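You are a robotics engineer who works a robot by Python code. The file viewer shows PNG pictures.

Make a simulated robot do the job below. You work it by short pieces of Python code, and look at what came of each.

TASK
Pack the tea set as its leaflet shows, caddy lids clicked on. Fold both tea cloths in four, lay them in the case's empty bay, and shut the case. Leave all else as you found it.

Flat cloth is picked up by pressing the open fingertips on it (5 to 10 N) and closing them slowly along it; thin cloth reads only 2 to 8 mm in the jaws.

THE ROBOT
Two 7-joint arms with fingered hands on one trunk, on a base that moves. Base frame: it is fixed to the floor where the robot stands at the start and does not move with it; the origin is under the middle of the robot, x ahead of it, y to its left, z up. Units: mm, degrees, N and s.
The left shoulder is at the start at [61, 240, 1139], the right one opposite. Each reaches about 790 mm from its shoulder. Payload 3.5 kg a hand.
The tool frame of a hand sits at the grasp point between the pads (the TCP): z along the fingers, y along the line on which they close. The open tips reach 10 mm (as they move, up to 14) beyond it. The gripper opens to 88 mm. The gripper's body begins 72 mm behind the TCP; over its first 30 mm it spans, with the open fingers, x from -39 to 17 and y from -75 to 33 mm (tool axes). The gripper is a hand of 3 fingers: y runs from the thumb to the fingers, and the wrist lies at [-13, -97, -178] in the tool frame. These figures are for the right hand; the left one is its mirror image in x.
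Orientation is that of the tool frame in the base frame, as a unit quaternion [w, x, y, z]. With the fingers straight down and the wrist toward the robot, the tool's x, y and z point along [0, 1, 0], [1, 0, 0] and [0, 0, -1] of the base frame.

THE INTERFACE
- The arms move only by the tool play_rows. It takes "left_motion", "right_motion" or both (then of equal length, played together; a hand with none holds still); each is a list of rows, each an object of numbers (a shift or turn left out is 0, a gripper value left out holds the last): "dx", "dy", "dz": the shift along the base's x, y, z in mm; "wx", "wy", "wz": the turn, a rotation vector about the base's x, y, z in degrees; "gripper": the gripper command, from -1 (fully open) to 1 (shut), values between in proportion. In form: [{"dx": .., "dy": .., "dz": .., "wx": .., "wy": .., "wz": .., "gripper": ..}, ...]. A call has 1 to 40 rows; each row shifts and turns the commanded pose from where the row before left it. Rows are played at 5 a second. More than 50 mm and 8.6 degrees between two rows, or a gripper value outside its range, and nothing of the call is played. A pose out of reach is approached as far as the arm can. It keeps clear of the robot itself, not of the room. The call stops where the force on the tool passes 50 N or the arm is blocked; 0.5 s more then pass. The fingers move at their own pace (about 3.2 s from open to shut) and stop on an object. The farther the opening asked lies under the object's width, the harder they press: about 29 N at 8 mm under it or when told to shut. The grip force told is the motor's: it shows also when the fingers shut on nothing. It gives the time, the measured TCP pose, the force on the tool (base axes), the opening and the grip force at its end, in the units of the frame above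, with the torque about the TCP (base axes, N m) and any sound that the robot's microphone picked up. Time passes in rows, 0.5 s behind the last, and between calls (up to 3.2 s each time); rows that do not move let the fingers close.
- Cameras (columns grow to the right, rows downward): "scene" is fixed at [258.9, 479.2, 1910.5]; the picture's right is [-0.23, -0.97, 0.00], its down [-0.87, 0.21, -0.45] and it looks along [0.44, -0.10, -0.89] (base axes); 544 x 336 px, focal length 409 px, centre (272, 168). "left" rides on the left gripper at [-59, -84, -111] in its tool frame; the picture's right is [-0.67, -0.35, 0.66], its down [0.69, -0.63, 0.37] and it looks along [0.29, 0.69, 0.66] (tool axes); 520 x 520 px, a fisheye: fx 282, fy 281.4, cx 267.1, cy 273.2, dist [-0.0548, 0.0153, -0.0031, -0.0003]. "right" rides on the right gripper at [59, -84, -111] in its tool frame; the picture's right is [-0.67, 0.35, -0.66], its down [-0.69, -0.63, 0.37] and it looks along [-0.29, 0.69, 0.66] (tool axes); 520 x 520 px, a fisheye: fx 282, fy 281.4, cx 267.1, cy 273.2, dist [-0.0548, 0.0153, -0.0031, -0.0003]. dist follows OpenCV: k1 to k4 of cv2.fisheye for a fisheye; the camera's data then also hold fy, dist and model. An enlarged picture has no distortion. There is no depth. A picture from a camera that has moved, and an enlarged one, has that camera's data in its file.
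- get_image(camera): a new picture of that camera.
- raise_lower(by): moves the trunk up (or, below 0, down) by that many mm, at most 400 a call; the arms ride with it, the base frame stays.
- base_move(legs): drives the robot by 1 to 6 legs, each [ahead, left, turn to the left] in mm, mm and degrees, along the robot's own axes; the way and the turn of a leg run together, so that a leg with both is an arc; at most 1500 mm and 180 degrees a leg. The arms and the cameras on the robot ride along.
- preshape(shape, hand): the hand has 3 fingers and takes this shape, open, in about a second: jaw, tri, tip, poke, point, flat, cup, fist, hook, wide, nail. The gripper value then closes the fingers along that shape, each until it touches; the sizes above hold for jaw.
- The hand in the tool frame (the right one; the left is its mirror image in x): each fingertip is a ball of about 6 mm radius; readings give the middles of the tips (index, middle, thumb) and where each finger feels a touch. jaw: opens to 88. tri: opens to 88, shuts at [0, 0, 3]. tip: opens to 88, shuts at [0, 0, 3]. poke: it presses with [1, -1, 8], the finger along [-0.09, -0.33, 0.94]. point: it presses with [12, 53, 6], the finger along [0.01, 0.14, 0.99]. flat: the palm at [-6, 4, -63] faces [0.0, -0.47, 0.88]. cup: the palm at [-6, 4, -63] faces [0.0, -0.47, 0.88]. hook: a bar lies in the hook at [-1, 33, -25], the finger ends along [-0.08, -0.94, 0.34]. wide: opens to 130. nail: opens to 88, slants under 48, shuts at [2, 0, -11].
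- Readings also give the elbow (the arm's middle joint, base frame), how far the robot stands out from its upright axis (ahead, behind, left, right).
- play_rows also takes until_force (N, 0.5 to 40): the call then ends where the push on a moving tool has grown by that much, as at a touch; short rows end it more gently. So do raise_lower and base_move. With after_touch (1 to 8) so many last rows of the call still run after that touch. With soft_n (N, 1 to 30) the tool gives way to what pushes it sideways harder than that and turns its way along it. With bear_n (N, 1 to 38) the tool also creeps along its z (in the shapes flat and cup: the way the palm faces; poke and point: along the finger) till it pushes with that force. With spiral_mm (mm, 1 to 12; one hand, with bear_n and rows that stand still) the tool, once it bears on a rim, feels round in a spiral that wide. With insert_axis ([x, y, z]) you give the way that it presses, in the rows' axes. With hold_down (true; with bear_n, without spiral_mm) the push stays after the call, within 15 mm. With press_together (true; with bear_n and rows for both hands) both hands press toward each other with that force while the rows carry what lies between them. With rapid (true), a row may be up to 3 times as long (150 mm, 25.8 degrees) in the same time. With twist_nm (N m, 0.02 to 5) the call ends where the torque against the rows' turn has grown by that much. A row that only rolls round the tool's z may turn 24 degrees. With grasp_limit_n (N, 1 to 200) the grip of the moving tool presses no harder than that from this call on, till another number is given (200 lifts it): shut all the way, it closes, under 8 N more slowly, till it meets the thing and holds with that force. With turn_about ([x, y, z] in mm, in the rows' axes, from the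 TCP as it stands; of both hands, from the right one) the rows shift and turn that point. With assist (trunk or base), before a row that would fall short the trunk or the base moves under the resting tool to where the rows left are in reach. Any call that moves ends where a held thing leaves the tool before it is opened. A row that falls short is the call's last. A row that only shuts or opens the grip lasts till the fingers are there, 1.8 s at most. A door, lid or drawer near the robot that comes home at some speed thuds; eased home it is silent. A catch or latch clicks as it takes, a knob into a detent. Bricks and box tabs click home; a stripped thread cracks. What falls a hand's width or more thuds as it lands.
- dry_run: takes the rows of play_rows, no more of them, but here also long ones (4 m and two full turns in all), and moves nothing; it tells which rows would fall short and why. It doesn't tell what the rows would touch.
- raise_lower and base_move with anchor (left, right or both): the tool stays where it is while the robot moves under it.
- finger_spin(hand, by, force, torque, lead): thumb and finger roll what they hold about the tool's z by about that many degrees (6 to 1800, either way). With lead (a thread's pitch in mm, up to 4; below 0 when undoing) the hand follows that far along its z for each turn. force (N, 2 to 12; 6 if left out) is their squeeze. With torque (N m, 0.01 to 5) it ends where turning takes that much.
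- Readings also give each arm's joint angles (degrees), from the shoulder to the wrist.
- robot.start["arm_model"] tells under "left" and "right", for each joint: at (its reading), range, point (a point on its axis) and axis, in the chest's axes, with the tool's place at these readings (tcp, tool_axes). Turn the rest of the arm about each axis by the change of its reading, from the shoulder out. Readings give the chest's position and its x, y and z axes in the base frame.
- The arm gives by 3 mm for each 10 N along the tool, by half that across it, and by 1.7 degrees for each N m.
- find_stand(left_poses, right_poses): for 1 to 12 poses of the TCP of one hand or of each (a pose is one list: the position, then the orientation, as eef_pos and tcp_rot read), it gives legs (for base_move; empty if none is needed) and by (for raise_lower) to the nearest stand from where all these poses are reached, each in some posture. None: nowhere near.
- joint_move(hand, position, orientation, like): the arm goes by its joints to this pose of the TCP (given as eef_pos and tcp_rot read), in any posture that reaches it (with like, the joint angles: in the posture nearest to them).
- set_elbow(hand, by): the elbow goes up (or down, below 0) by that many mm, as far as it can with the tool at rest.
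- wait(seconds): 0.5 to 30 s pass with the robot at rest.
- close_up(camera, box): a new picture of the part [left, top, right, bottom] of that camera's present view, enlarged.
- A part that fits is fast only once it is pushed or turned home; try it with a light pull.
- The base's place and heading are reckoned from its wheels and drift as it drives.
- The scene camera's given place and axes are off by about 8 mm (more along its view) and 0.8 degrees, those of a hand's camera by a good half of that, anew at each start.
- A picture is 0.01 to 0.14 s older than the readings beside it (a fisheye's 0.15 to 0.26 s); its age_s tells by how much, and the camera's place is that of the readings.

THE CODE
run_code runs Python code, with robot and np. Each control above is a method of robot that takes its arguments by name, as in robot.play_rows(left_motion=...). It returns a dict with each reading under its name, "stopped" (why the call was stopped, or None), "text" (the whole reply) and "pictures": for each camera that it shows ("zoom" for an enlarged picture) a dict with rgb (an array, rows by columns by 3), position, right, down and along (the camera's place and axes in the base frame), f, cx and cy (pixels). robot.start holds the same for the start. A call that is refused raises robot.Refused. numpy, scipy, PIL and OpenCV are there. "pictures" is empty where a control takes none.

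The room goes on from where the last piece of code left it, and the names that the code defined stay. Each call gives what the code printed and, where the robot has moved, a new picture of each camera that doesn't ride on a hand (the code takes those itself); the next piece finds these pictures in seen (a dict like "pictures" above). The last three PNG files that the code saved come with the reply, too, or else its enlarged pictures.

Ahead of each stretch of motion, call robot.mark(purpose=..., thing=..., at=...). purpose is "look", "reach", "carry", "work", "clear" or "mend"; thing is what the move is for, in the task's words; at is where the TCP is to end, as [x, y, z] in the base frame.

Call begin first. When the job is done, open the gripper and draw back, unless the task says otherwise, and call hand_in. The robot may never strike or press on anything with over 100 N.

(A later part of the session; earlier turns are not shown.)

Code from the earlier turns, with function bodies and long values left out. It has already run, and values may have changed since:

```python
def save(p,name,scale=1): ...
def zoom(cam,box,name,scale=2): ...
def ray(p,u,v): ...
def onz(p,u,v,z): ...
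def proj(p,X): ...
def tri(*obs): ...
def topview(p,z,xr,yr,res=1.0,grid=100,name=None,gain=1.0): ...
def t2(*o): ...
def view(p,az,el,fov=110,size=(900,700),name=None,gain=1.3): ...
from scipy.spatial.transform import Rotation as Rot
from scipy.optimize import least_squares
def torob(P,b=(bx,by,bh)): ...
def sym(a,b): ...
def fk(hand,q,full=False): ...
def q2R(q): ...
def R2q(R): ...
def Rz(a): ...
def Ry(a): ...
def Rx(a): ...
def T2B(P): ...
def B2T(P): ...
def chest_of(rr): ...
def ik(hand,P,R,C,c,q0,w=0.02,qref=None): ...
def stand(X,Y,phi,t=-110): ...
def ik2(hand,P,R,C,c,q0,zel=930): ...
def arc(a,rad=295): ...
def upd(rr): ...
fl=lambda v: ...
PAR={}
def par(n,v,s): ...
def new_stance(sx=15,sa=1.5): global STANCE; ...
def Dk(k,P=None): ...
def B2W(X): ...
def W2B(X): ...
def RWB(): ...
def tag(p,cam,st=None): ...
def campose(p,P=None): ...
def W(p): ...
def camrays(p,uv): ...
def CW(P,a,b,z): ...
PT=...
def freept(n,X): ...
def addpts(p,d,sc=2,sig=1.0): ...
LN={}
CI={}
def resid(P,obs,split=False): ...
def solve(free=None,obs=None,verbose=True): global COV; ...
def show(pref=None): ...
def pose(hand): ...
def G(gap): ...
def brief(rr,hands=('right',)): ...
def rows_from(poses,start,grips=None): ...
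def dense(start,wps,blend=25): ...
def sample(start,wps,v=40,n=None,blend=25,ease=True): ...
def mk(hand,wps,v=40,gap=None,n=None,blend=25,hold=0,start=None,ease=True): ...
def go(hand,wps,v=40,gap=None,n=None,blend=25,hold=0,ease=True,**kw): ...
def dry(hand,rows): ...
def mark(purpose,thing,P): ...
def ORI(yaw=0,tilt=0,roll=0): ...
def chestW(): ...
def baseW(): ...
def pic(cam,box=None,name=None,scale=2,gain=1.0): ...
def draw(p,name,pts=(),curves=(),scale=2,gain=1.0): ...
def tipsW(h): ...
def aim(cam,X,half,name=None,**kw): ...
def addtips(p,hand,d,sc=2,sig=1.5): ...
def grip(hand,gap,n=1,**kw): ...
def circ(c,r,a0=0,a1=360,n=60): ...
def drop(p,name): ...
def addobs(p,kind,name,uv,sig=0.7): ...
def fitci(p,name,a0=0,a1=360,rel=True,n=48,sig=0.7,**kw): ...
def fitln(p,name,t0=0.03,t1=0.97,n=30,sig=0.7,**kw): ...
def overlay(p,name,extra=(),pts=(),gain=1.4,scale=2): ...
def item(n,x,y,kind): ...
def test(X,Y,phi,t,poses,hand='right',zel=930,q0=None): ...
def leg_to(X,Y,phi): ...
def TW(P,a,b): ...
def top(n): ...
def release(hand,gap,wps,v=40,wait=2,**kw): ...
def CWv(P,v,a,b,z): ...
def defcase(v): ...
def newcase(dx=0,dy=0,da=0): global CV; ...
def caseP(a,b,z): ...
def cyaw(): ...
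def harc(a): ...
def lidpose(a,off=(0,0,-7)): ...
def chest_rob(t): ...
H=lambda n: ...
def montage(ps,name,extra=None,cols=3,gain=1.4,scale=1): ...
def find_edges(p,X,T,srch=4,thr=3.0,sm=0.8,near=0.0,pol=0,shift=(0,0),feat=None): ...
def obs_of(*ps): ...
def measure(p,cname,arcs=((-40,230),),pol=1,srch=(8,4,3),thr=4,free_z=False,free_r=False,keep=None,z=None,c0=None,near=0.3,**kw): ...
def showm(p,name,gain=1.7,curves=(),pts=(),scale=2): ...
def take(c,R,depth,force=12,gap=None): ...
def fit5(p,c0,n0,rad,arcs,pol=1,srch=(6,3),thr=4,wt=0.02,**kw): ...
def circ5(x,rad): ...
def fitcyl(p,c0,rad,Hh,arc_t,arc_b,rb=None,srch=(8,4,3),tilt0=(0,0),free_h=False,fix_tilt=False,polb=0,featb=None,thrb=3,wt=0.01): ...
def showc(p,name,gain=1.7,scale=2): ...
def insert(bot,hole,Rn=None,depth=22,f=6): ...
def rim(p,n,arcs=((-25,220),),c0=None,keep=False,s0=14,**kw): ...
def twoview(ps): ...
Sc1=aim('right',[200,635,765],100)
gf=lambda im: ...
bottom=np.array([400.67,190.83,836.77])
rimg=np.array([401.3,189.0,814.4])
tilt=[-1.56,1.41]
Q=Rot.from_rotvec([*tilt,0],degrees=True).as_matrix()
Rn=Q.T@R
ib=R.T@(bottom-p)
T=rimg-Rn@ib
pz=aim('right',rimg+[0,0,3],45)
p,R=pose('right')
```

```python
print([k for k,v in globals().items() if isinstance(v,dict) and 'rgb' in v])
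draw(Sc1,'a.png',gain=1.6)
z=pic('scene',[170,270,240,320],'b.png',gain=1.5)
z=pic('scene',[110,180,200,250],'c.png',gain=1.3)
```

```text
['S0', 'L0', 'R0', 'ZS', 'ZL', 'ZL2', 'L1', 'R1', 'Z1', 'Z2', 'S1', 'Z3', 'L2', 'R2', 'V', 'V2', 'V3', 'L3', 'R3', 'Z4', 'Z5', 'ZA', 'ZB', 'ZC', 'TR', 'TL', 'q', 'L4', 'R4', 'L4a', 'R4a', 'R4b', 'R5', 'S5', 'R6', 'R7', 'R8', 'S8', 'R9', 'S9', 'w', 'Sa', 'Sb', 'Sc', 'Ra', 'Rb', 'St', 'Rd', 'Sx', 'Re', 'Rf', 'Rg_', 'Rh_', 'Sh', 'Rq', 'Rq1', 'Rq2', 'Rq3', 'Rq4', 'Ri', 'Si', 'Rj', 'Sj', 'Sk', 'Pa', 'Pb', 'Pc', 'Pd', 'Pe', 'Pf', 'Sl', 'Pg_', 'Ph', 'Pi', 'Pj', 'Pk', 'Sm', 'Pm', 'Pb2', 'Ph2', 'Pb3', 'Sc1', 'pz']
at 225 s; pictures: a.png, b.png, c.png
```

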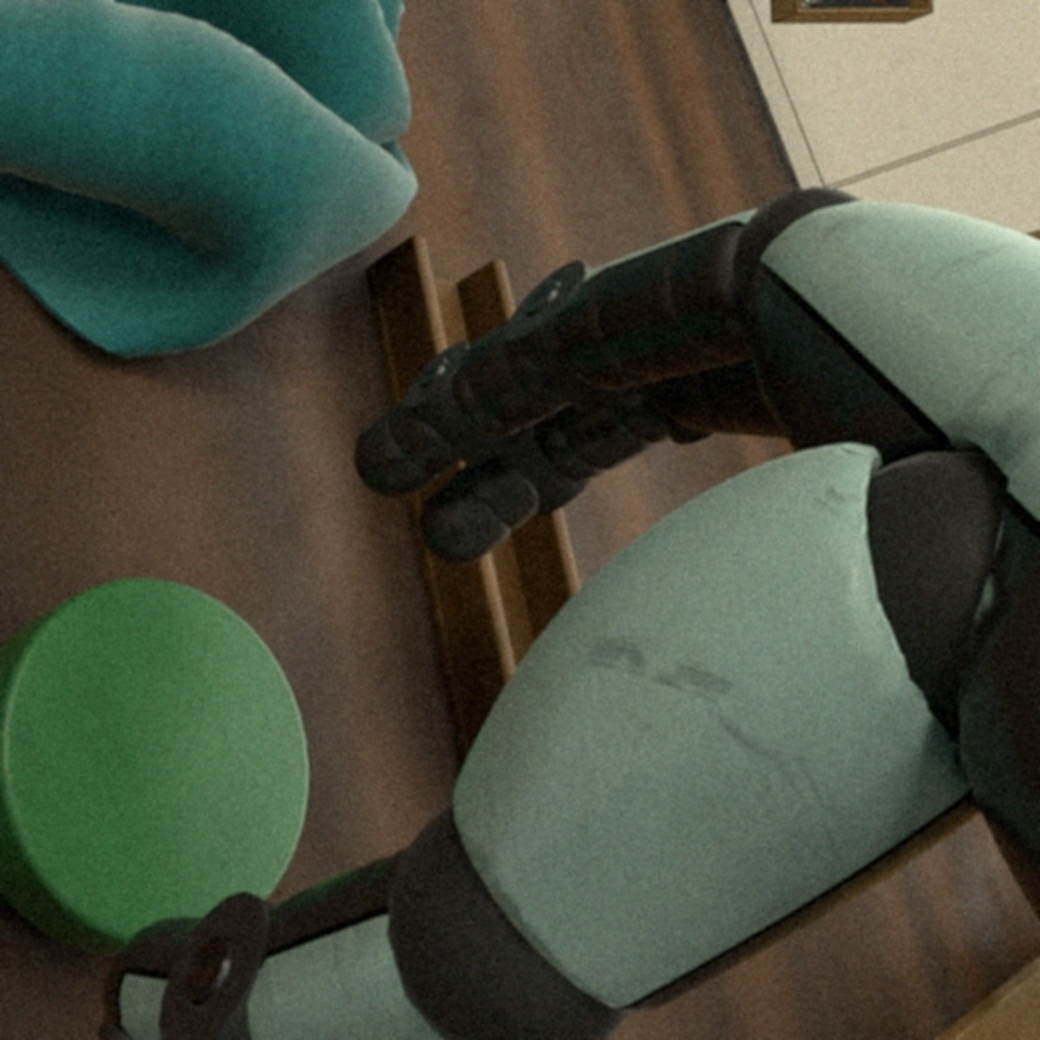

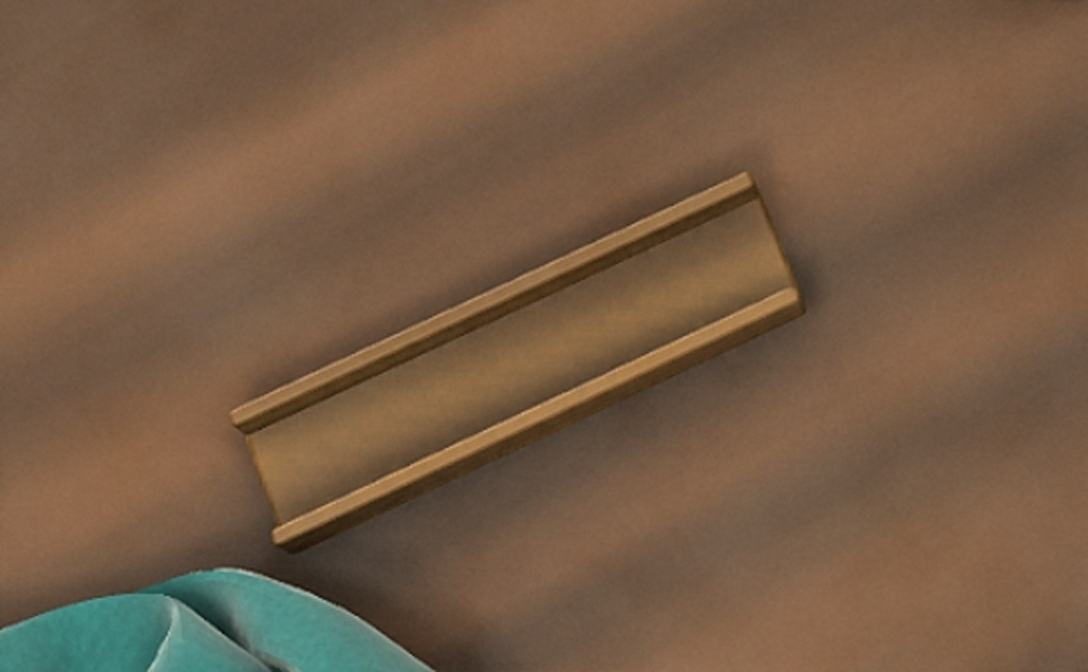

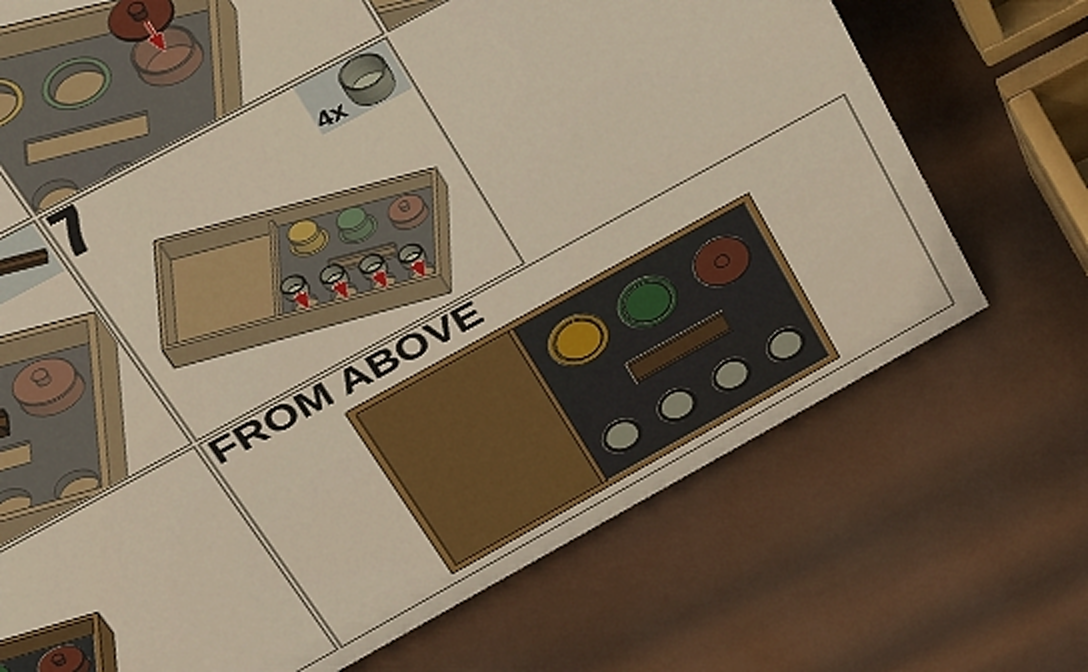

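```python
Sz=pic('scene',[170,270,240,320])
def px(u,v,s=2): return ((u+.5)/s-.5,(v+.5)/s-.5)
cs=[(230,412),(748,172),(798,297),(274,541)]
for zt in (767,770,773):
    P=np.array([onz(W(Sz),*px(*c),zt) for c in cs]); print(zt,P.round(1).tolist(), np.linalg.norm(P[0]-P[1]).round(1),np.linalg.norm(P[1]-P[2]).round(1),np.linalg.norm(P[0]-P[3]).round(1))
print(onz(W(Sc1),*px(367,273),757), onz(W(Sc1),*px(416,238),770), onz(W(Sc1),*px(503,262),770))
```

```text
767 [[216.2, 686.9, 767.0], [207.7, 577.2, 767.0], [180.9, 579.3, 767.0], [189.7, 689.2, 767.0]] 110.0 26.9 26.6
770 [[215.5, 686.5, 770.0], [207.1, 577.1, 770.0], [180.3, 579.3, 770.0], [189.1, 688.9, 770.0]] 109.7 26.9 26.5
773 [[214.8, 686.2, 773.0], [206.4, 577.1, 773.0], [179.7, 579.2, 773.0], [188.5, 688.6, 773.0]] 109.4 26.8 26.5
[190.1213527  687.88115837 757.        ] [192.99582468 689.92100757 770.        ] [219.9341264  688.42157099 770.        ]
at 225 s; pictures: 395_zoom.png
```

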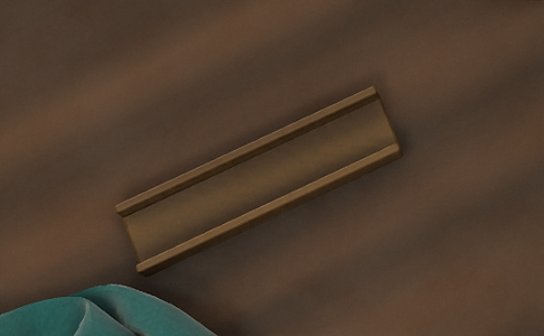

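```python
p,R=pose('right')
sc=np.array([198,633.,772]); Rs=ORI(-4.4)
st=(p+[0,0,0],R)
wps=[(np.r_[p[:2],872],R),(np.array([330,330,885.]),ORI(15)),(np.array([205,610,850.]),Rs),(sc+[0,0,30],Rs)]
rows=mk('right',wps,v=45,hold=2)
print(len(rows)); print(dry('right',rows))
```

```text
16
every row is in reach
right fingertips at the last pose, as now bent (base frame): [[527.0, 593.0, 787.0], [528.0, 579.0, 787.0], [475.0, 579.0, 789.0]]
None
at 225 s; pictures: scene
```

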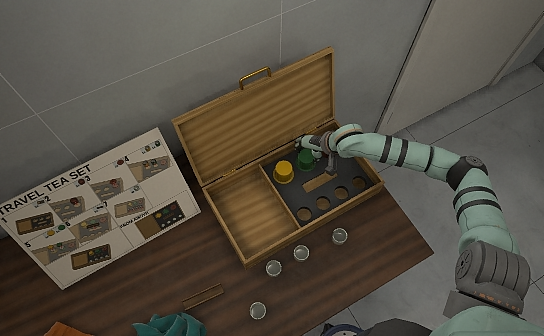

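```python
p,R=pose('right')
mark('clear','green caddy lid',np.r_[p[:2],870])
rows=[dict(dz=6),dict(dz=4),dict(gripper=G(58)),{},dict(dz=8),dict(dz=18),dict(dz=20)]
r=brief(robot.play_rows(right_motion=rows))
Pg2=aim('right',rimg,70)
mark('reach','scoop',sc)
wps=[(np.array([330,330,885.]),ORI(15)),(np.array([205,610,850.]),Rs),(sc+[0,0,30],Rs)]
r=go('right',wps,v=45,hold=2,gap=44)
Sc2=aim('right',sc+[0,25,0],90); draw(Sc2,'a.png',gain=1.6); draw(Pg2,'b.png',gain=1.5)
```

```text
t=227.5 stop=None
 right: W[400.  187.4 869.1] rot[ 1.2 -2.1 24.5] F[-0.1 -0.3 -1.4] gap 58.2 grip 0.2 elbow [  99.  -64. 1041.] q[11, 70, -3, 99, 72, -67, 46]
  > right joints allow a turn about the tool's z of: [90.0, -130.0]
t=231.1 stop=None
 right: W[198.2 633.5 801.1] rot[ 0.1  0.2 -4.4] F[ 0.3 -1.2 -0.9] gap 43.0 grip 0.1 elbow [ 77. 338. 993.] q[66, 3, -48, 57, 46, -115, 130]
  > left_mean force: [0.05, 0.87, -0.87]
  > right_mean force: [0.69, -0.94, -0.99]
  > right joints allow a turn about the tool's z of: [20.0, -140.0]
at 231 s; pictures: scene, a.png, b.png
```

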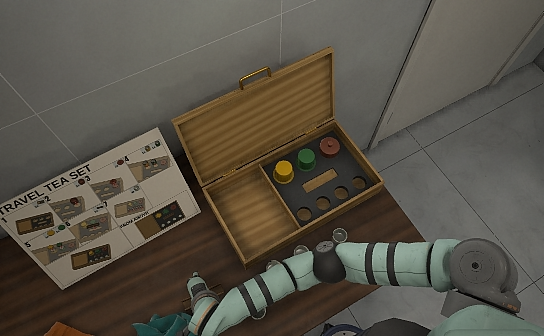

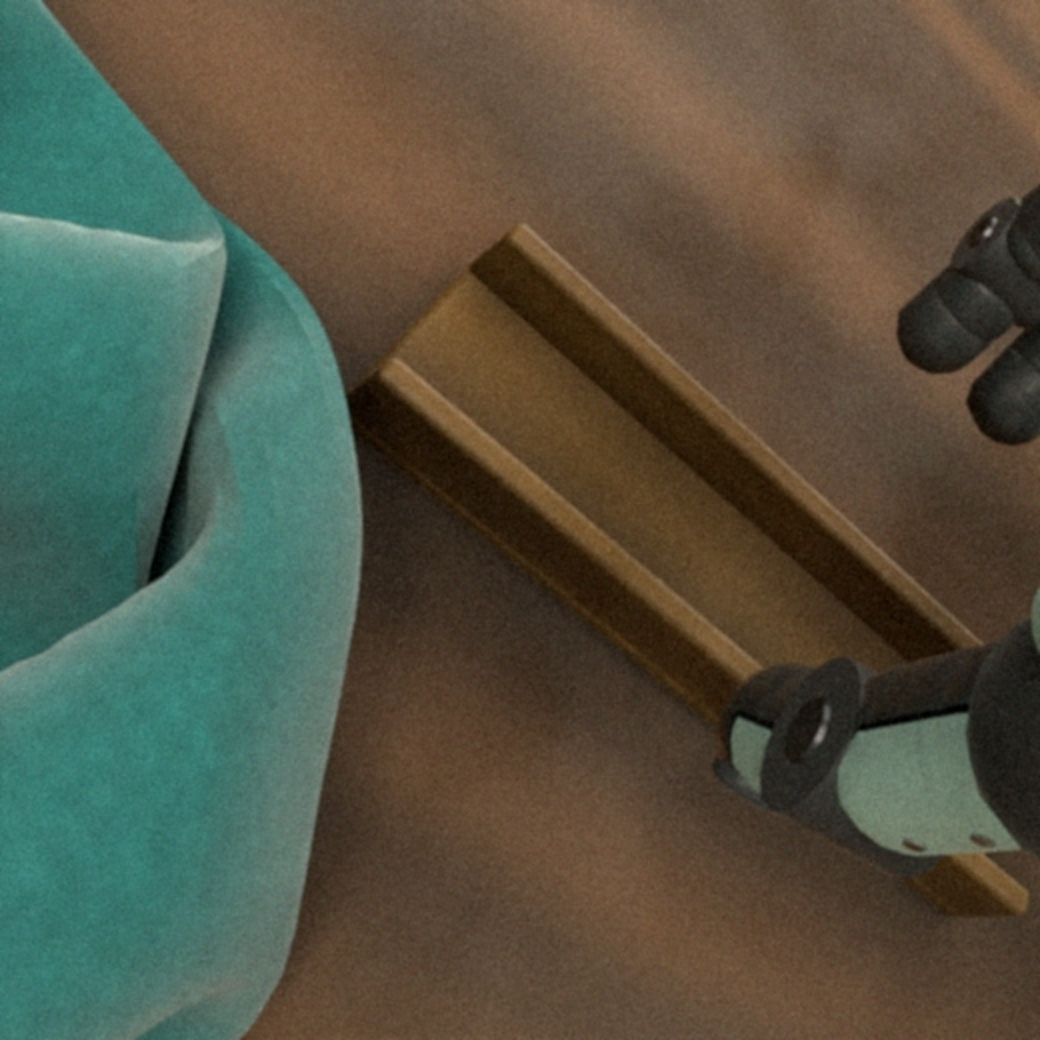

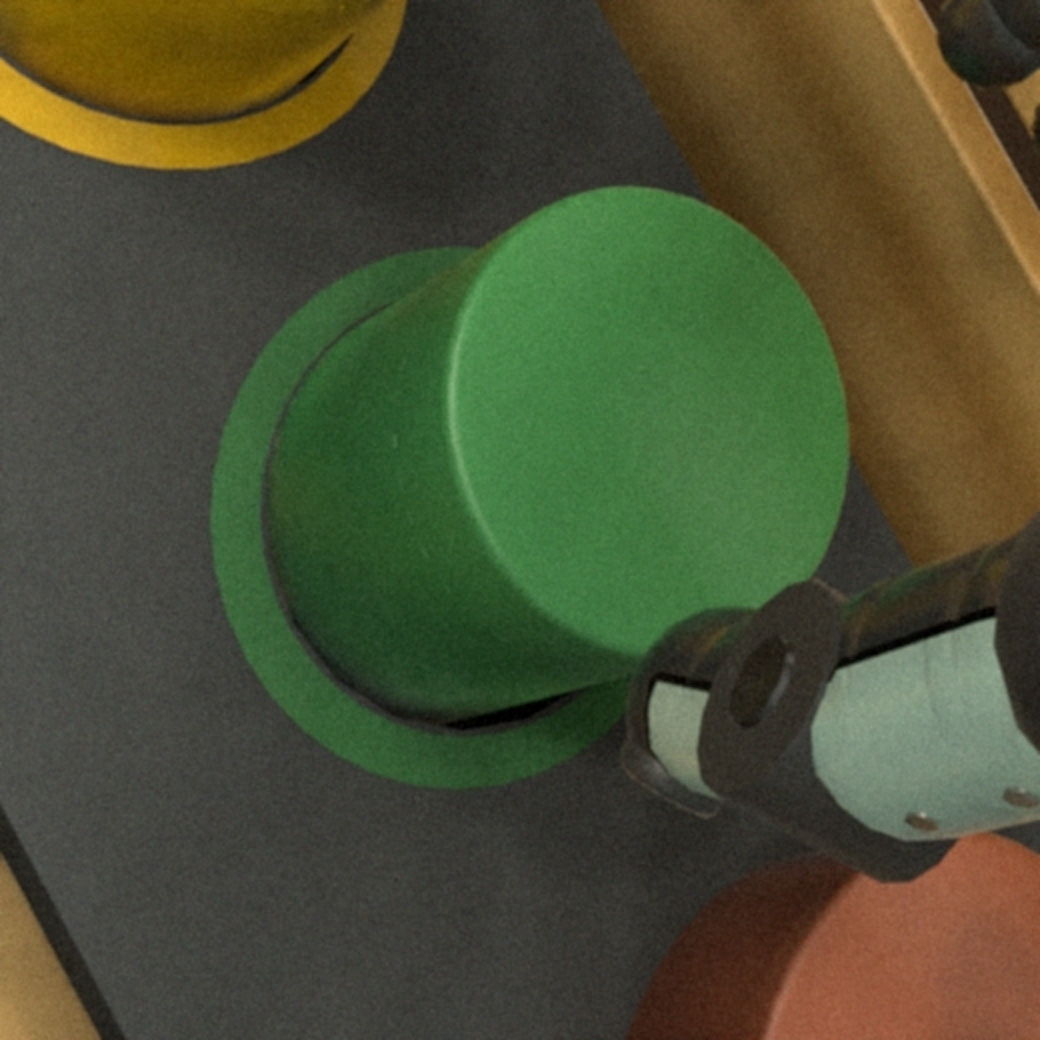

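```python
def scoop_pts(c,yaw,L=110,Wd=26.5,Hh=14,t=3,R=None):
    # c = bottom centre
    M=Rot.from_euler('z',yaw,degrees=True).as_matrix() if R is None else R
    f=lambda a,b,z: np.array(c)+M@[a,b,z]
    d={}
    for sa,na in((-1,'N'),(1,'F')):
        for sb,nb in((1,'L'),(-1,'R')):
            d[na+nb+'b']=f(sa*Wd/2,sb*L/2,0); d[na+nb+'t']=f(sa*Wd/2,sb*L/2,Hh); d[na+nb+'i']=f(sa*(Wd/2-t),sb*L/2,Hh); d[na+nb+'f']=f(sa*(Wd/2-t),sb*L/2,t)
    return d
def scoop_curves(d):
    ln=lambda a,b: np.linspace(d[a],d[b],12)
    return [ln('NLb','NRb'),ln('NLt','NRt'),ln('NLi','NRi'),ln('FLt','FRt'),ln('FLi','FRi'),ln('FLf','FRf'),ln('NLb','NLt'),ln('NRb','NRt'),ln('NLf','FLf'),ln('FLf','FLi'),ln('NLt','NLi'),ln('FLt','FLi'),ln('NRt','NRi')]
ob={'NLt':(379,372),'NLi':(396,357),'FLt':(524,222),'FLi':(510,235),'NRb':(944,914),'NRt':(1021,915),'FLf':(471,270),'NRi':(1030,897)}
def f(x):
    d=scoop_pts([x[0],x[1],757],x[2],x[3],x[4],x[5],x[6])
    return np.concatenate([proj(W(Sc2),d[k])[0]-px(*v) for k,v in ob.items()])
s=least_squares(f,[198,633,-4.4,110,26.5,14,3]); print(s.x.round(2),s.fun.round(1))
SCX=s.x
draw(Sc2,'a.png',curves=scoop_curves(scoop_pts([*s.x[:2],757],*s.x[2:])),gain=1.6)
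```

```text
[198.25 629.73  -4.3  110.2   27.68  15.71   2.65] [ 0.2  0.1 -0.6 -0.4  0.1 -0.1  0.9 -0.2  0.9  1.3  0.3 -0.4 -0.7  0.7
 -1.1 -0.9]
at 231 s; pictures: a.png
```

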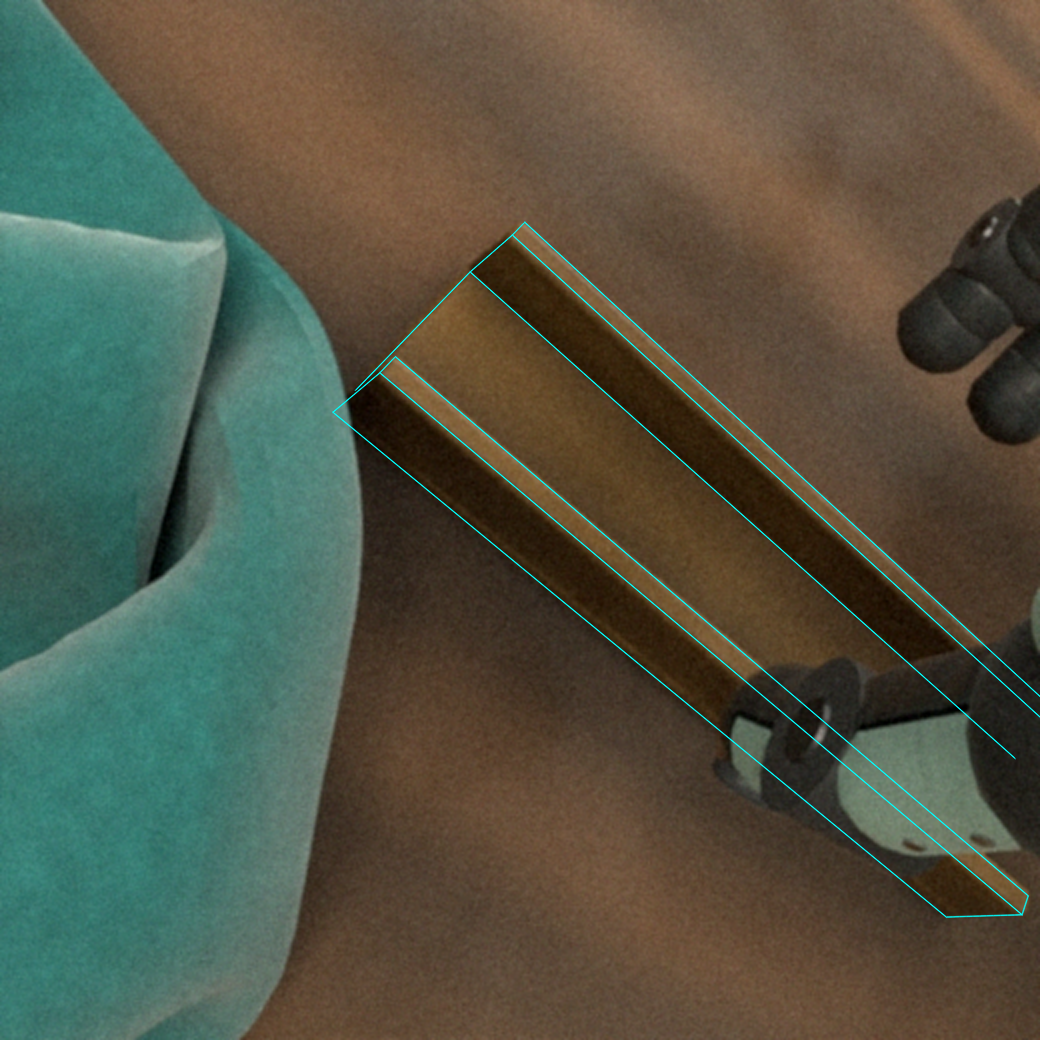

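```python
Rs=ORI(-4.3); c=np.array([198.25,629.73,770.5]); P=c+Rs@[1.0,-0.3,0]
mark('reach','scoop',P)
r=go('right',[(P+[0,0,12],Rs),(P,Rs)],v=13,blend=5,until_force=7)
if not r['stopped']:
    r=grip('right',0,n=2,grasp_limit_n=11)
    Sc3=aim('right',sc+[0,25,0],100); draw(Sc3,'a.png',curves=scoop_curves(scoop_pts([*SCX[:2],757],*SCX[2:])),gain=1.6)
```

```text
t=232.7 stop=None
 right: W[197.9 630.6 770.9] rot[ 0.   0.2 -4.4] F[-0.7 -0.2 -0.6] gap 43.0 grip 0.0 elbow [ 71. 339. 986.] q[64, 2, -51, 53, 43, -108, 129]
  > right joints allow a turn about the tool's z of: [20.0, -130.0]
t=234.3 stop=None
 right: W[197.8 630.6 771. ] rot[ 0.1  0.2 -4.4] F[-0.7 -0.2 -0.6] gap 23.6 grip 11.0 elbow [ 71. 339. 986.] q[64, 2, -51, 53, 43, -108, 129]
  > left_mean force: [0.06, 0.87, -0.86]
  > right_mean force: [-0.49, -0.32, -0.51]
  > right_touch: [[4.7, 12.9, 2.7], [-8.7, 13.0, 3.9], [0.0, -15.3, 1.6]]
  > right joints allow a turn about the tool's z of: [20.0, -130.0]
at 234 s; pictures: scene, a.png
```

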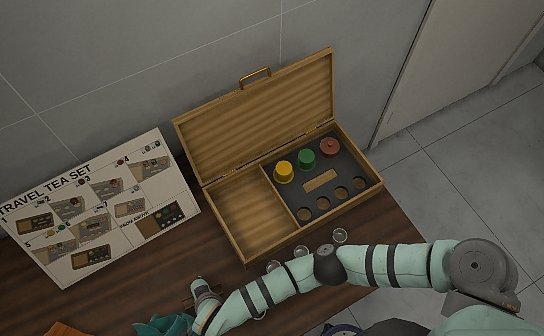

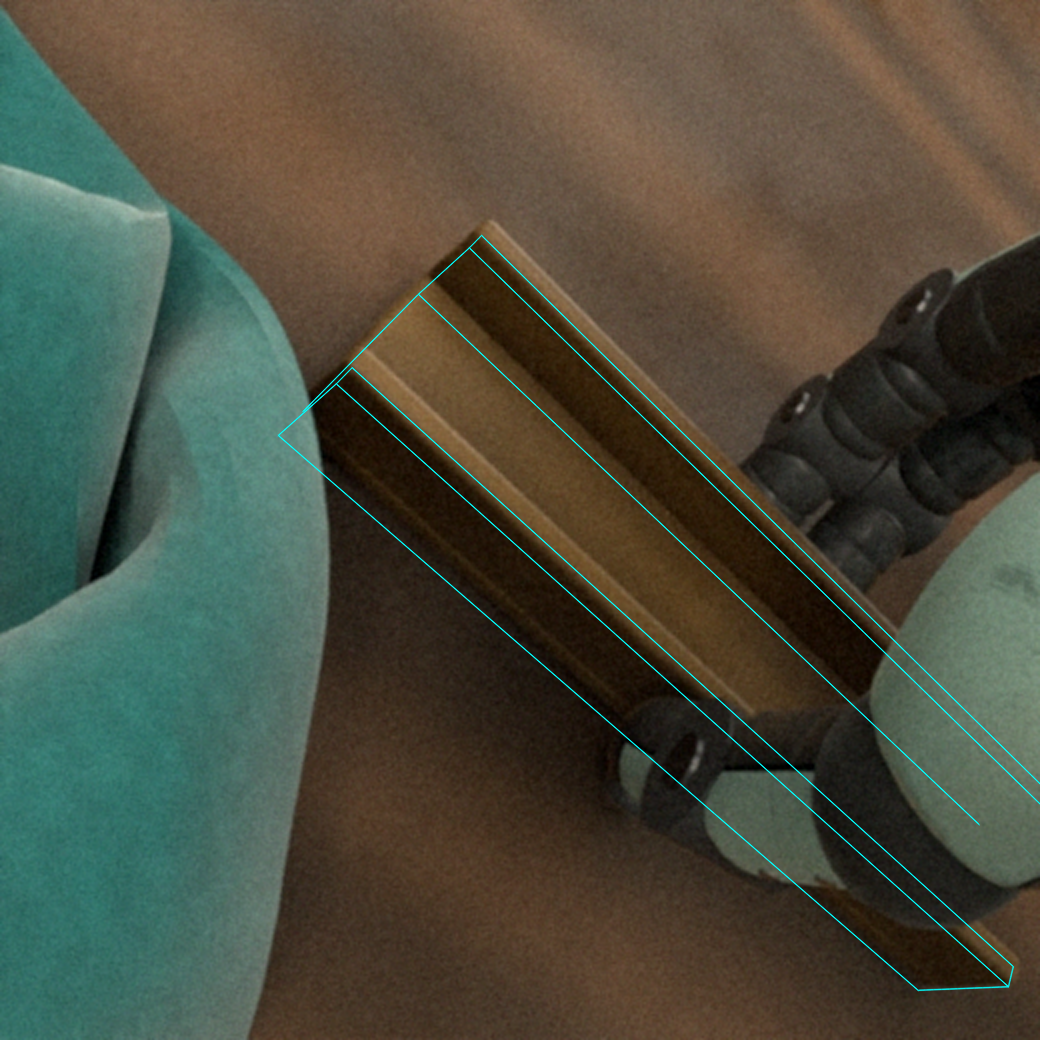

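```python
p,R=pose('right'); slot=caseP(115.6,138.5,784); print(slot,cyaw())
Rn=ORI(cyaw()+1.2); T=slot+[0,0,14]+Rn@[1,-0.3,0]
wps=[(p+[0,0,45],R),(np.array([235,540,875.]),R),(np.array([T[0]-10,300,880.]),Rn),(T+[0,0,70],Rn),(T+[0,0,15],Rn)]
rows=mk('right',wps,v=42,hold=2); dry('right',rows)
mark('carry','scoop',T-[0,0,6])
r=go('right',wps,v=42,hold=2)
Sc4=aim('right',slot+[0,20,10],110); draw(Sc4,'a.png',gain=1.6)
print([k for k in PT if k.startswith('s_')],[k for k in LN if k.startswith('s')])
```

```text
[329.34827853 182.15598366 784.        ] 1.1396632156494542
every row is in reach
right fingertips at the last pose, as now bent (base frame): [[745.0, 185.0, 810.0], [749.0, 172.0, 810.0], [712.0, 171.0, 811.0]]
t=238.8 stop=None
 right: W[329.1 182.8 813.2] rot[-0.2 -0.1  2.5] F[-0.5 -1.2 -2.2] gap 22.4 grip 11.4 elbow [ 61. -66. 988.] q[4, 60, -4, 113, 52, -88, 85]
  > left_mean force: [-0.58, 0.44, -2.14]
  > right_mean force: [-0.41, -0.53, -0.78]
  > right_touch: [[4.7, 13.3, 3.3], [-9.8, 12.5, 2.6], [-0.8, -15.4, 1.1]]
  > right joints allow a turn about the tool's z of: [140.0, -290.0]
['s_BL', 's_BR', 's_FR', 's_FL', 's_RF@0', 's_LF@0', 's_RB@0', 's_LB@0', 's_RF@1', 's_LF@1', 's_RB@1', 's_LB@1'] ['sF@0', 'sB@0', 'sR@0', 'sL@0', 'sF@1', 'sB@1', 'sR@1', 'sL@1']
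at 239 s; pictures: scene, a.png
```

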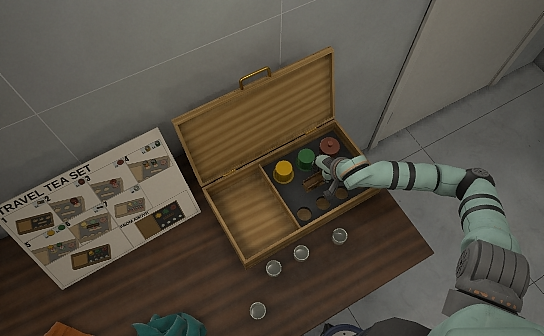

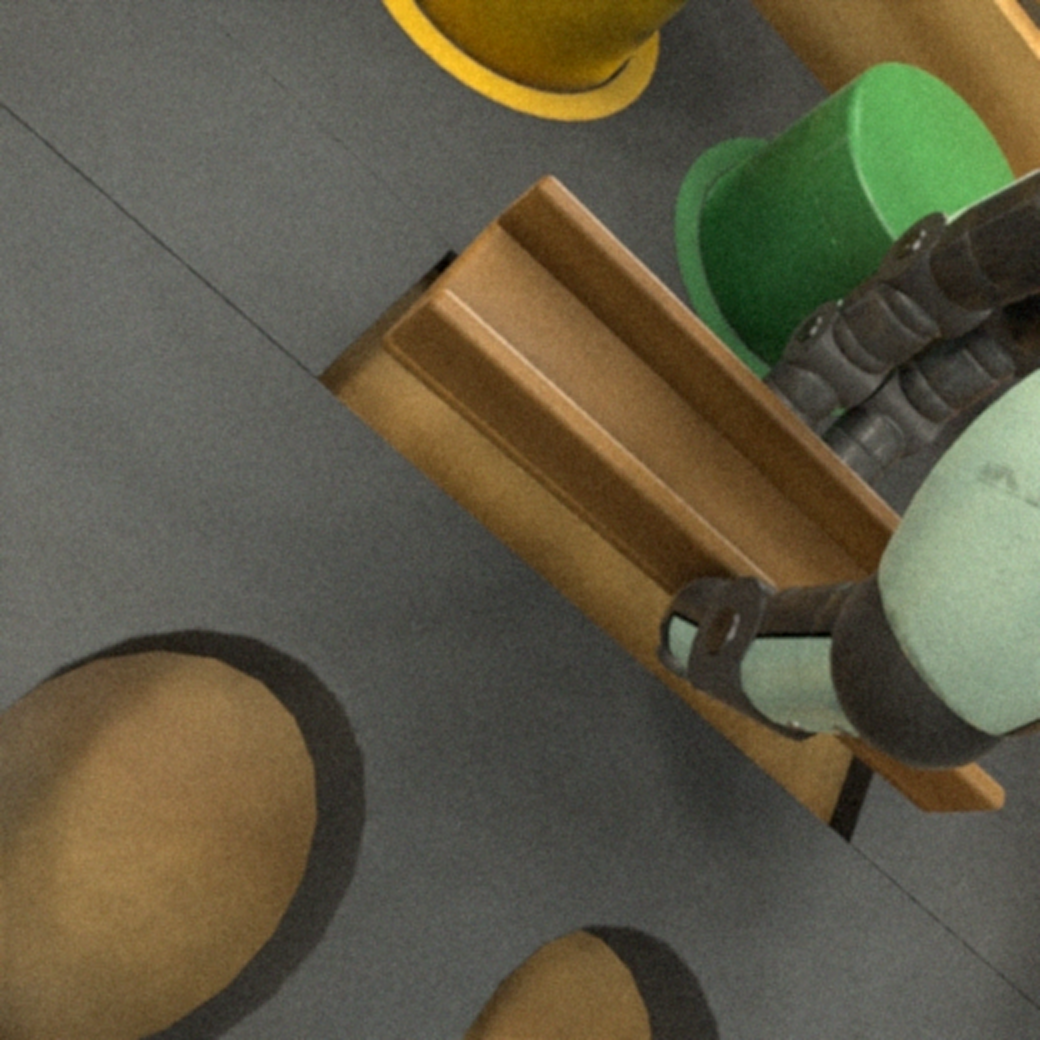

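```python
ob={'NLb':(383,344),'NLt':(431,299),'NLi':(443,288),'FLt':(553,173),'FLi':(541,184),'NRb':(924,812),'NRt':(1000,810),'FLf':(498,222),'NRi':(1007,792)}
def sp(x): return scoop_pts(x[:3],0,*SCX[3:],R=Rot.from_rotvec(x[3:],degrees=True).as_matrix())
def f(x):
    d=sp(x); return np.concatenate([proj(W(Sc4),d[k])[0]-px(*v) for k,v in ob.items()])
s=least_squares(f,[329,182,799,0,0,1]); print(s.x.round(2),s.fun.round(1)); SX=s.x
sl={'LF':(317,378),'LB':(451,249),'RF':(850,842)}
S_={k:onz(W(Sc4),*px(*v),784) for k,v in sl.items()}
for k in S_: print(k,S_[k].round(2),np.round(PT['s_'+k+'@1'](PAR),2))
u=S_['LF']-S_['RF']; print('len',np.linalg.norm(u),'yaw',np.degrees(np.arctan2(-u[0],u[1])),'w',np.linalg.norm(S_['LB']-S_['LF']))
print('centre',(S_['LB']+S_['RF'])/2)
print('floor corner',[ (z,onz(W(Sc4),*px(829,822),z).round(1)) for z in (776,777,778)])
draw(Sc4,'a.png',curves=scoop_curves(sp(SX)),gain=1.6)
```

```text
[ 3.3062e+02  1.8198e+02  8.0082e+02 -2.0000e-01 -8.4000e-01  2.8100e+00] [-1.  -0.1 -0.4  0.6  0.3 -0.8 -0.1  0.1  0.7 -0.1  0.2 -0.1  0.6 -0.4
  0.6  0.6 -0.8  0.1]
LF [312.83 238.6  784.  ] [313.12 238.62 783.82]
LB [343.64 239.59 784.  ] [343.43 239.22 783.82]
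RF [315.8  124.69 784.  ] [315.38 125.18 783.82]
len 113.95319370254882 yaw 1.4961508942556412 w 30.827940877712184
centre [329.71968681 182.13660756 784.        ]
floor corner [(776, array([319.9, 124.1, 776. ])), (777, array([319.4, 124.9, 777. ])), (778, array([318.9, 125.7, 778. ]))]
at 239 s; pictures: a.png
```

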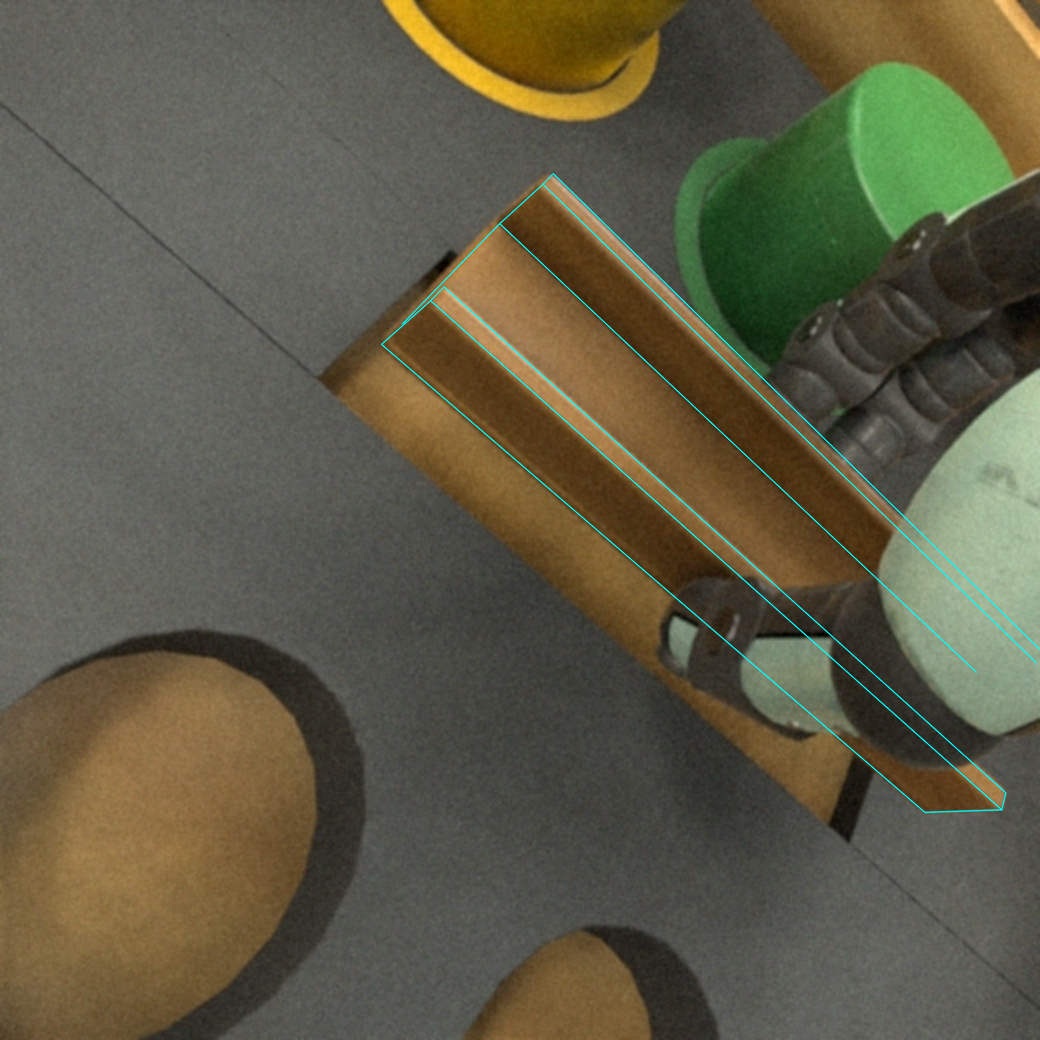

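```python
p,R=pose('right'); Q=Rot.from_rotvec([0,0,SX[5]-1.45],degrees=True).as_matrix(); Rn=Q.T@R
hole=np.array([329.7,182.1,784.]); ib=R.T@(SX[:3]-p); T=hole-Rn@ib
r=go('right',[(T+[0,0,3],Rn)],v=6); print('err',(T+[0,0,3]-pose('right')[0]).round(2))
r=go('right',[(T-[0,0,7],Rn)],v=2.5,until_force=5,ease=False)
print('depth',T[2]-pose('right')[0][2])
Sc5=aim('right',slot+[0,20,0],110); draw(Sc5,'a.png',gain=1.6)
```

```text
t=239.8 stop=None
 right: W[328.4 182.3 799.2] rot[-0.3  0.   1.1] F[-0.5 -1.1 -0.9] gap 22.4 grip 10.7 elbow [ 57. -62. 980.] q[4, 58, -6, 112, 50, -87, 86]
  > right_touch: [[4.9, 13.5, 2.4], [-9.8, 13.4, 3.0], [-1.6, -15.4, 2.2]]
  > right joints allow a turn about the tool's z of: [140.0, -290.0]
err [-0.18  0.6   0.18]
t=241.3 stop=stopped in row 4 (right hand): the force on the tool changed by as much as was asked; the commanded pose now lies on the row's line, as far along as the tool got
 right: W[328.1 183.2 793.6] rot[ 0.1 -0.2  1.1] F[-0.3 -1.2  0.6] gap 23.0 grip 10.8 elbow [ 56. -60. 977.] q[4, 57, -6, 111, 49, -86, 86]
  > right_touch: [[5.0, 12.4, 2.5], [-10.4, 13.2, 2.9], [0.7, -15.4, 1.6]]
  > right joints allow a turn about the tool's z of: [140.0, -290.0]
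  > stopped in row 4 (right hand): the force on the tool changed by as much as was asked; the commanded pose now lies on the row's line, as far along as the tool got
depth 2.781193603272868
at 241 s; pictures: scene, a.png
```

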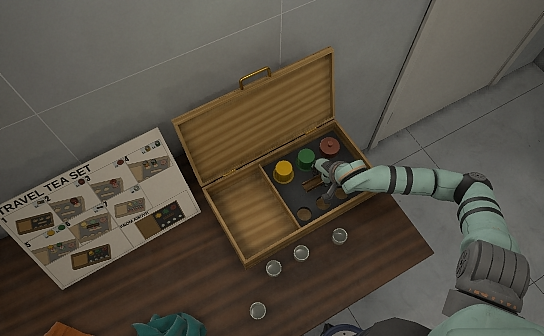

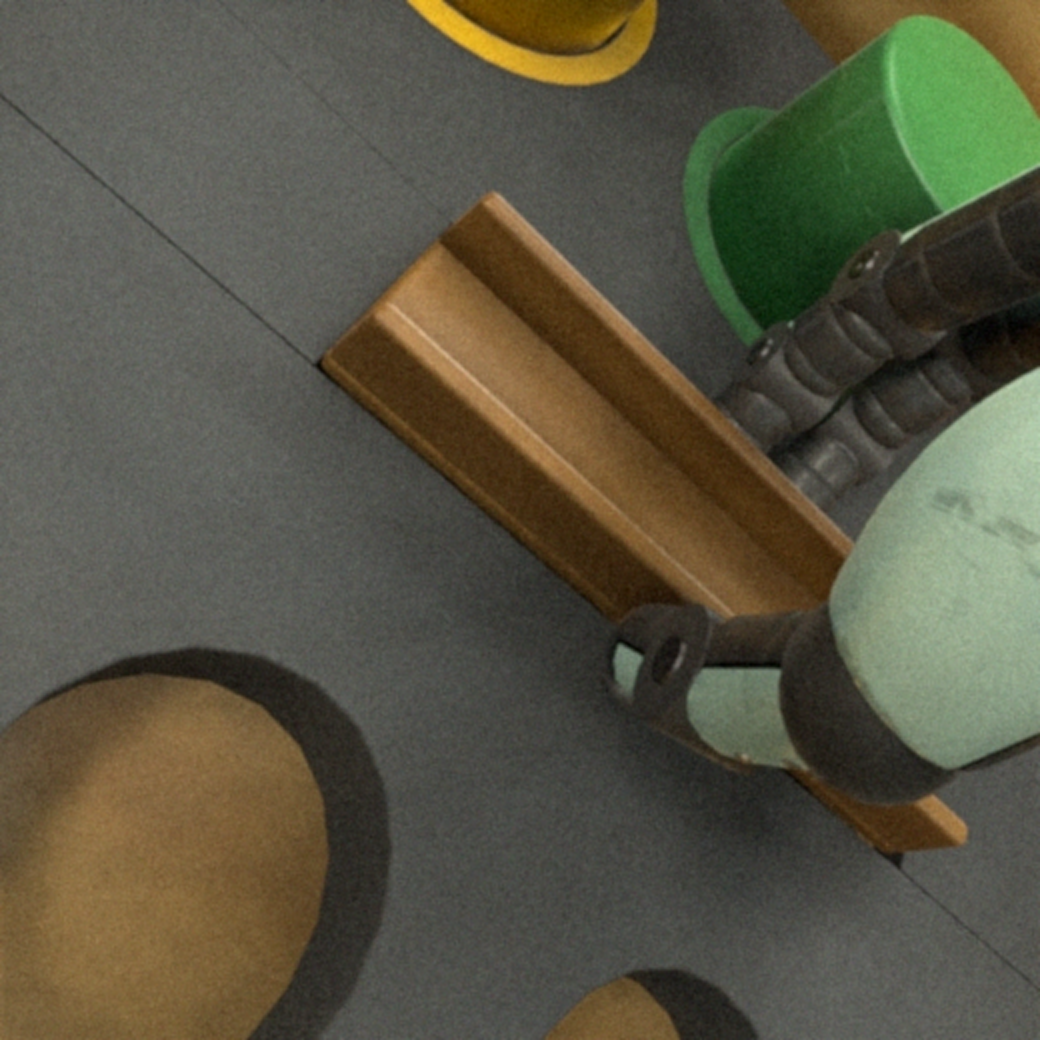

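```python
for k in range(1,5): print(k,top(f'cup{k}').round(1),np.round(H(f'c{k}'),1), [n for n in CI if f'cup{k}' in n])
p,R=pose('right')
c1=top('cup1'); R1_=ORI(50)
wps=[(p+[0,0,50],R),(np.array([260,200,868.]),ORI(25)),(np.r_[c1[0]+8,c1[1],860],R1_),(c1+[0,0,30],R1_),(c1+[0,0,-5],R1_),(np.r_[c1[0]+5,c1[1],880],R1_),(np.array([265,84,880.]),ORI(35)),(np.array([265,84,795.]),ORI(35))]
rows=mk('right',wps,v=40); print(len(rows)); dry('right',rows)
```

```text
1 [154.8 228.  792.1] [260.5 279.2 783.8] ['cup1', 'cup1_b']
2 [165.9 347.2 792.1] [262.3 214.1 783.8] ['cup2', 'cup2_b']
3 [166.8 433.6 792.1] [264.  148.8 783.8] ['cup3', 'cup3_b']
4 [ 91.8 523.6 792.1] [265.4  83.7 783.8] ['cup4', 'cup4_b']
20
every row is in reach
right fingertips at the last pose, as now bent (base frame): [[698.0, 81.0, 791.0], [709.0, 71.0, 791.0], [677.0, 51.0, 792.0]]
at 241 s; pictures: scene
```

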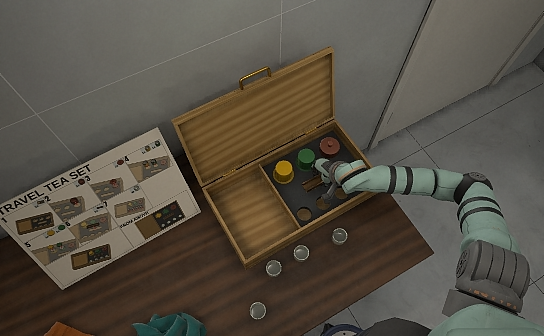

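```python
p,R=pose('right')
mark('clear','scoop',p+[0,0,40])
r=brief(robot.play_rows(right_motion=[dict(dz=1,gripper=G(36)),{},{},dict(dz=8),dict(dz=20),dict(dz=14)]))
Sc6=aim('right',slot+[0,20,0],110); draw(Sc6,'a.png',gain=1.6)
```

```text
t=242.8 stop=None
 right: W[328.3 183.7 836. ] rot[ 0.1 -0.2  1.1] F[ 0.3 -0.2 -1.1] gap 35.0 grip 0.1 elbow [ 64. -66. 994.] q[4, 61, -2, 116, 56, -93, 88]
  > right joints allow a turn about the tool's z of: [140.0, -290.0]
at 243 s; pictures: scene, a.png
```

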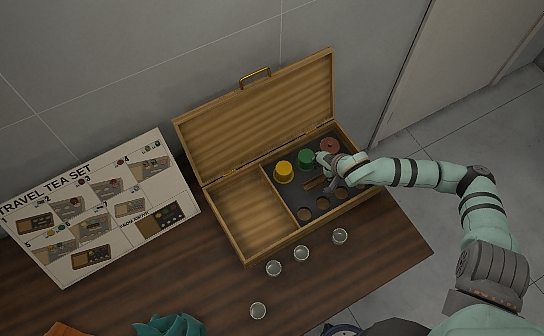

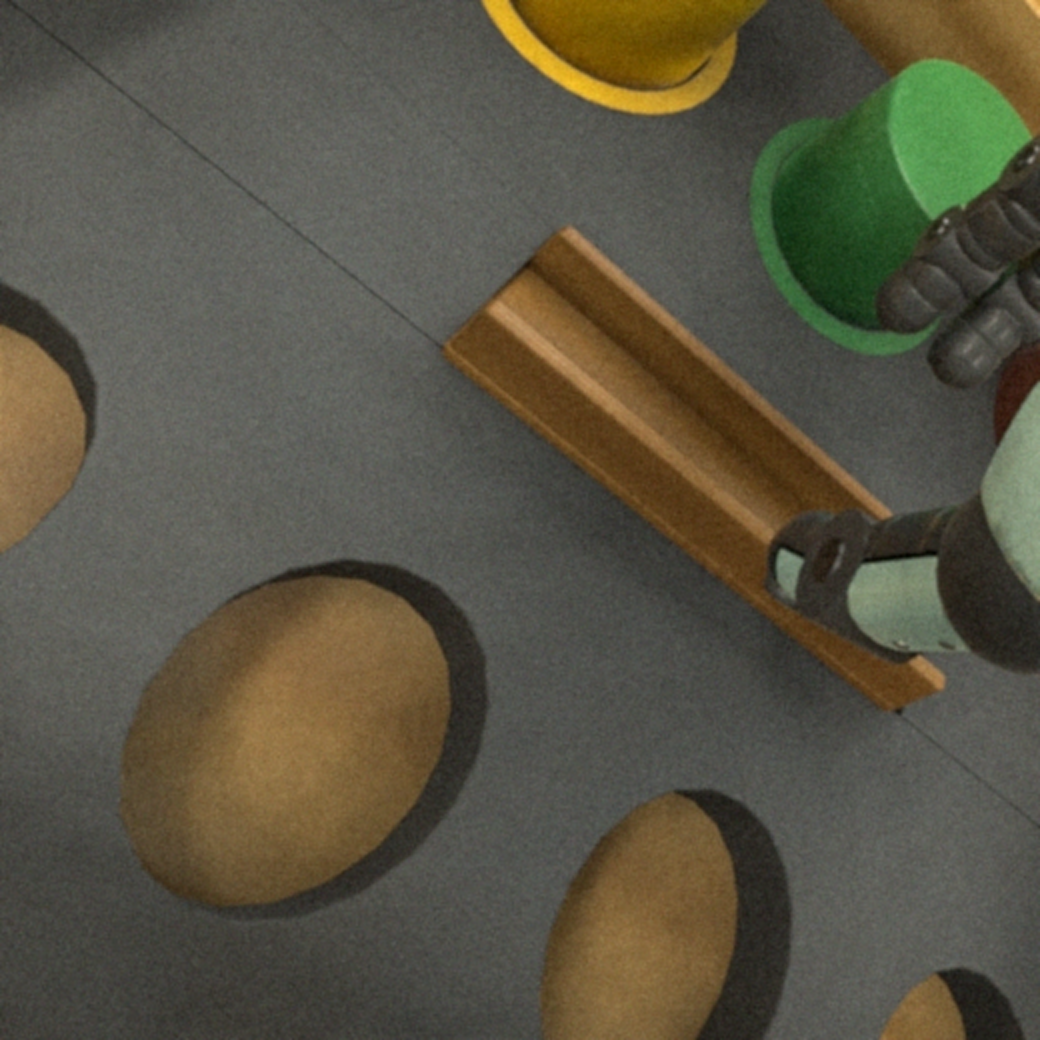

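```python
def fit_scoop(p,ob,x0=(329,182,782,0,0,1)):
    def f(x):
        d=sp(x); return np.concatenate([proj(W(p),d[k])[0]-px(*v) for k,v in ob.items()])
    s=least_squares(f,x0); print(s.x.round(2).tolist(),s.fun.round(1)); return s.x
X6=fit_scoop(Sc6,{'NLb':(444,348),'NLt':(487,310),'NLi':(497,301),'FLt':(571,225),'FLi':(560,234),'FLf':(529,264),'NRb':(889,711),'NRt':(941,690),'NRi':(946,676)})
X5=fit_scoop(Sc5,{'NLb':(321,365),'NLt':(373,313),'NLi':(385,301),'FLt':(494,191),'FLi':(482,202),'FLf':(440,243),'NRb':(883,853),'NRt':(963,845),'NRi':(969,828)})
for X in (X5,X6): print({k:v.round(1).tolist() for k,v in sp(X).items() if k[2]=='b'})
print(S_)
za=aim('right',S_['LF']+[10,-10,5],28); draw(za,'a.png',gain=1.8)
zb=aim('right',S_['RF']+[5,8,5],28); draw(zb,'b.png',gain=1.8)
zc=aim('scene',slot,24); draw(zc,'c.png',gain=1.8)
```

```text
[327.85, 182.6, 780.93, -1.78, 13.91, 0.34] [-0.9  2.5 -0.6 -0.7 -0.9 -0.8  0.6 -0.4  2.4 -1.3  0.4  1.5 -1.1  0.
  0.9 -0.8 -0.5 -0. ]
[329.44, 182.32, 781.45, -1.0, 1.53, 0.72] [-0.6 -0.5 -0.6  0.4  0.1 -0.3  0.3  0.   1.1 -0.3 -0.3  0.9  0.4 -0.
  0.4  0.  -0.7 -0.3]
{'NLb': [314.9, 237.2, 780.9], 'NRb': [316.3, 127.1, 782.8], 'FLb': [342.6, 237.6, 780.1], 'FRb': [344.0, 127.4, 782.0]}
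{'NLb': [313.9, 237.6, 782.6], 'NRb': [314.9, 127.5, 785.9], 'FLb': [340.7, 237.7, 775.9], 'FRb': [341.8, 127.6, 779.2]}
{'LF': array([312.82598469, 238.59986457, 784.        ]), 'LB': array([343.63809479, 239.58769547, 784.        ]), 'RF': array([315.80127884, 124.68551965, 784.        ])}
at 243 s; pictures: a.png, b.png, c.png
```

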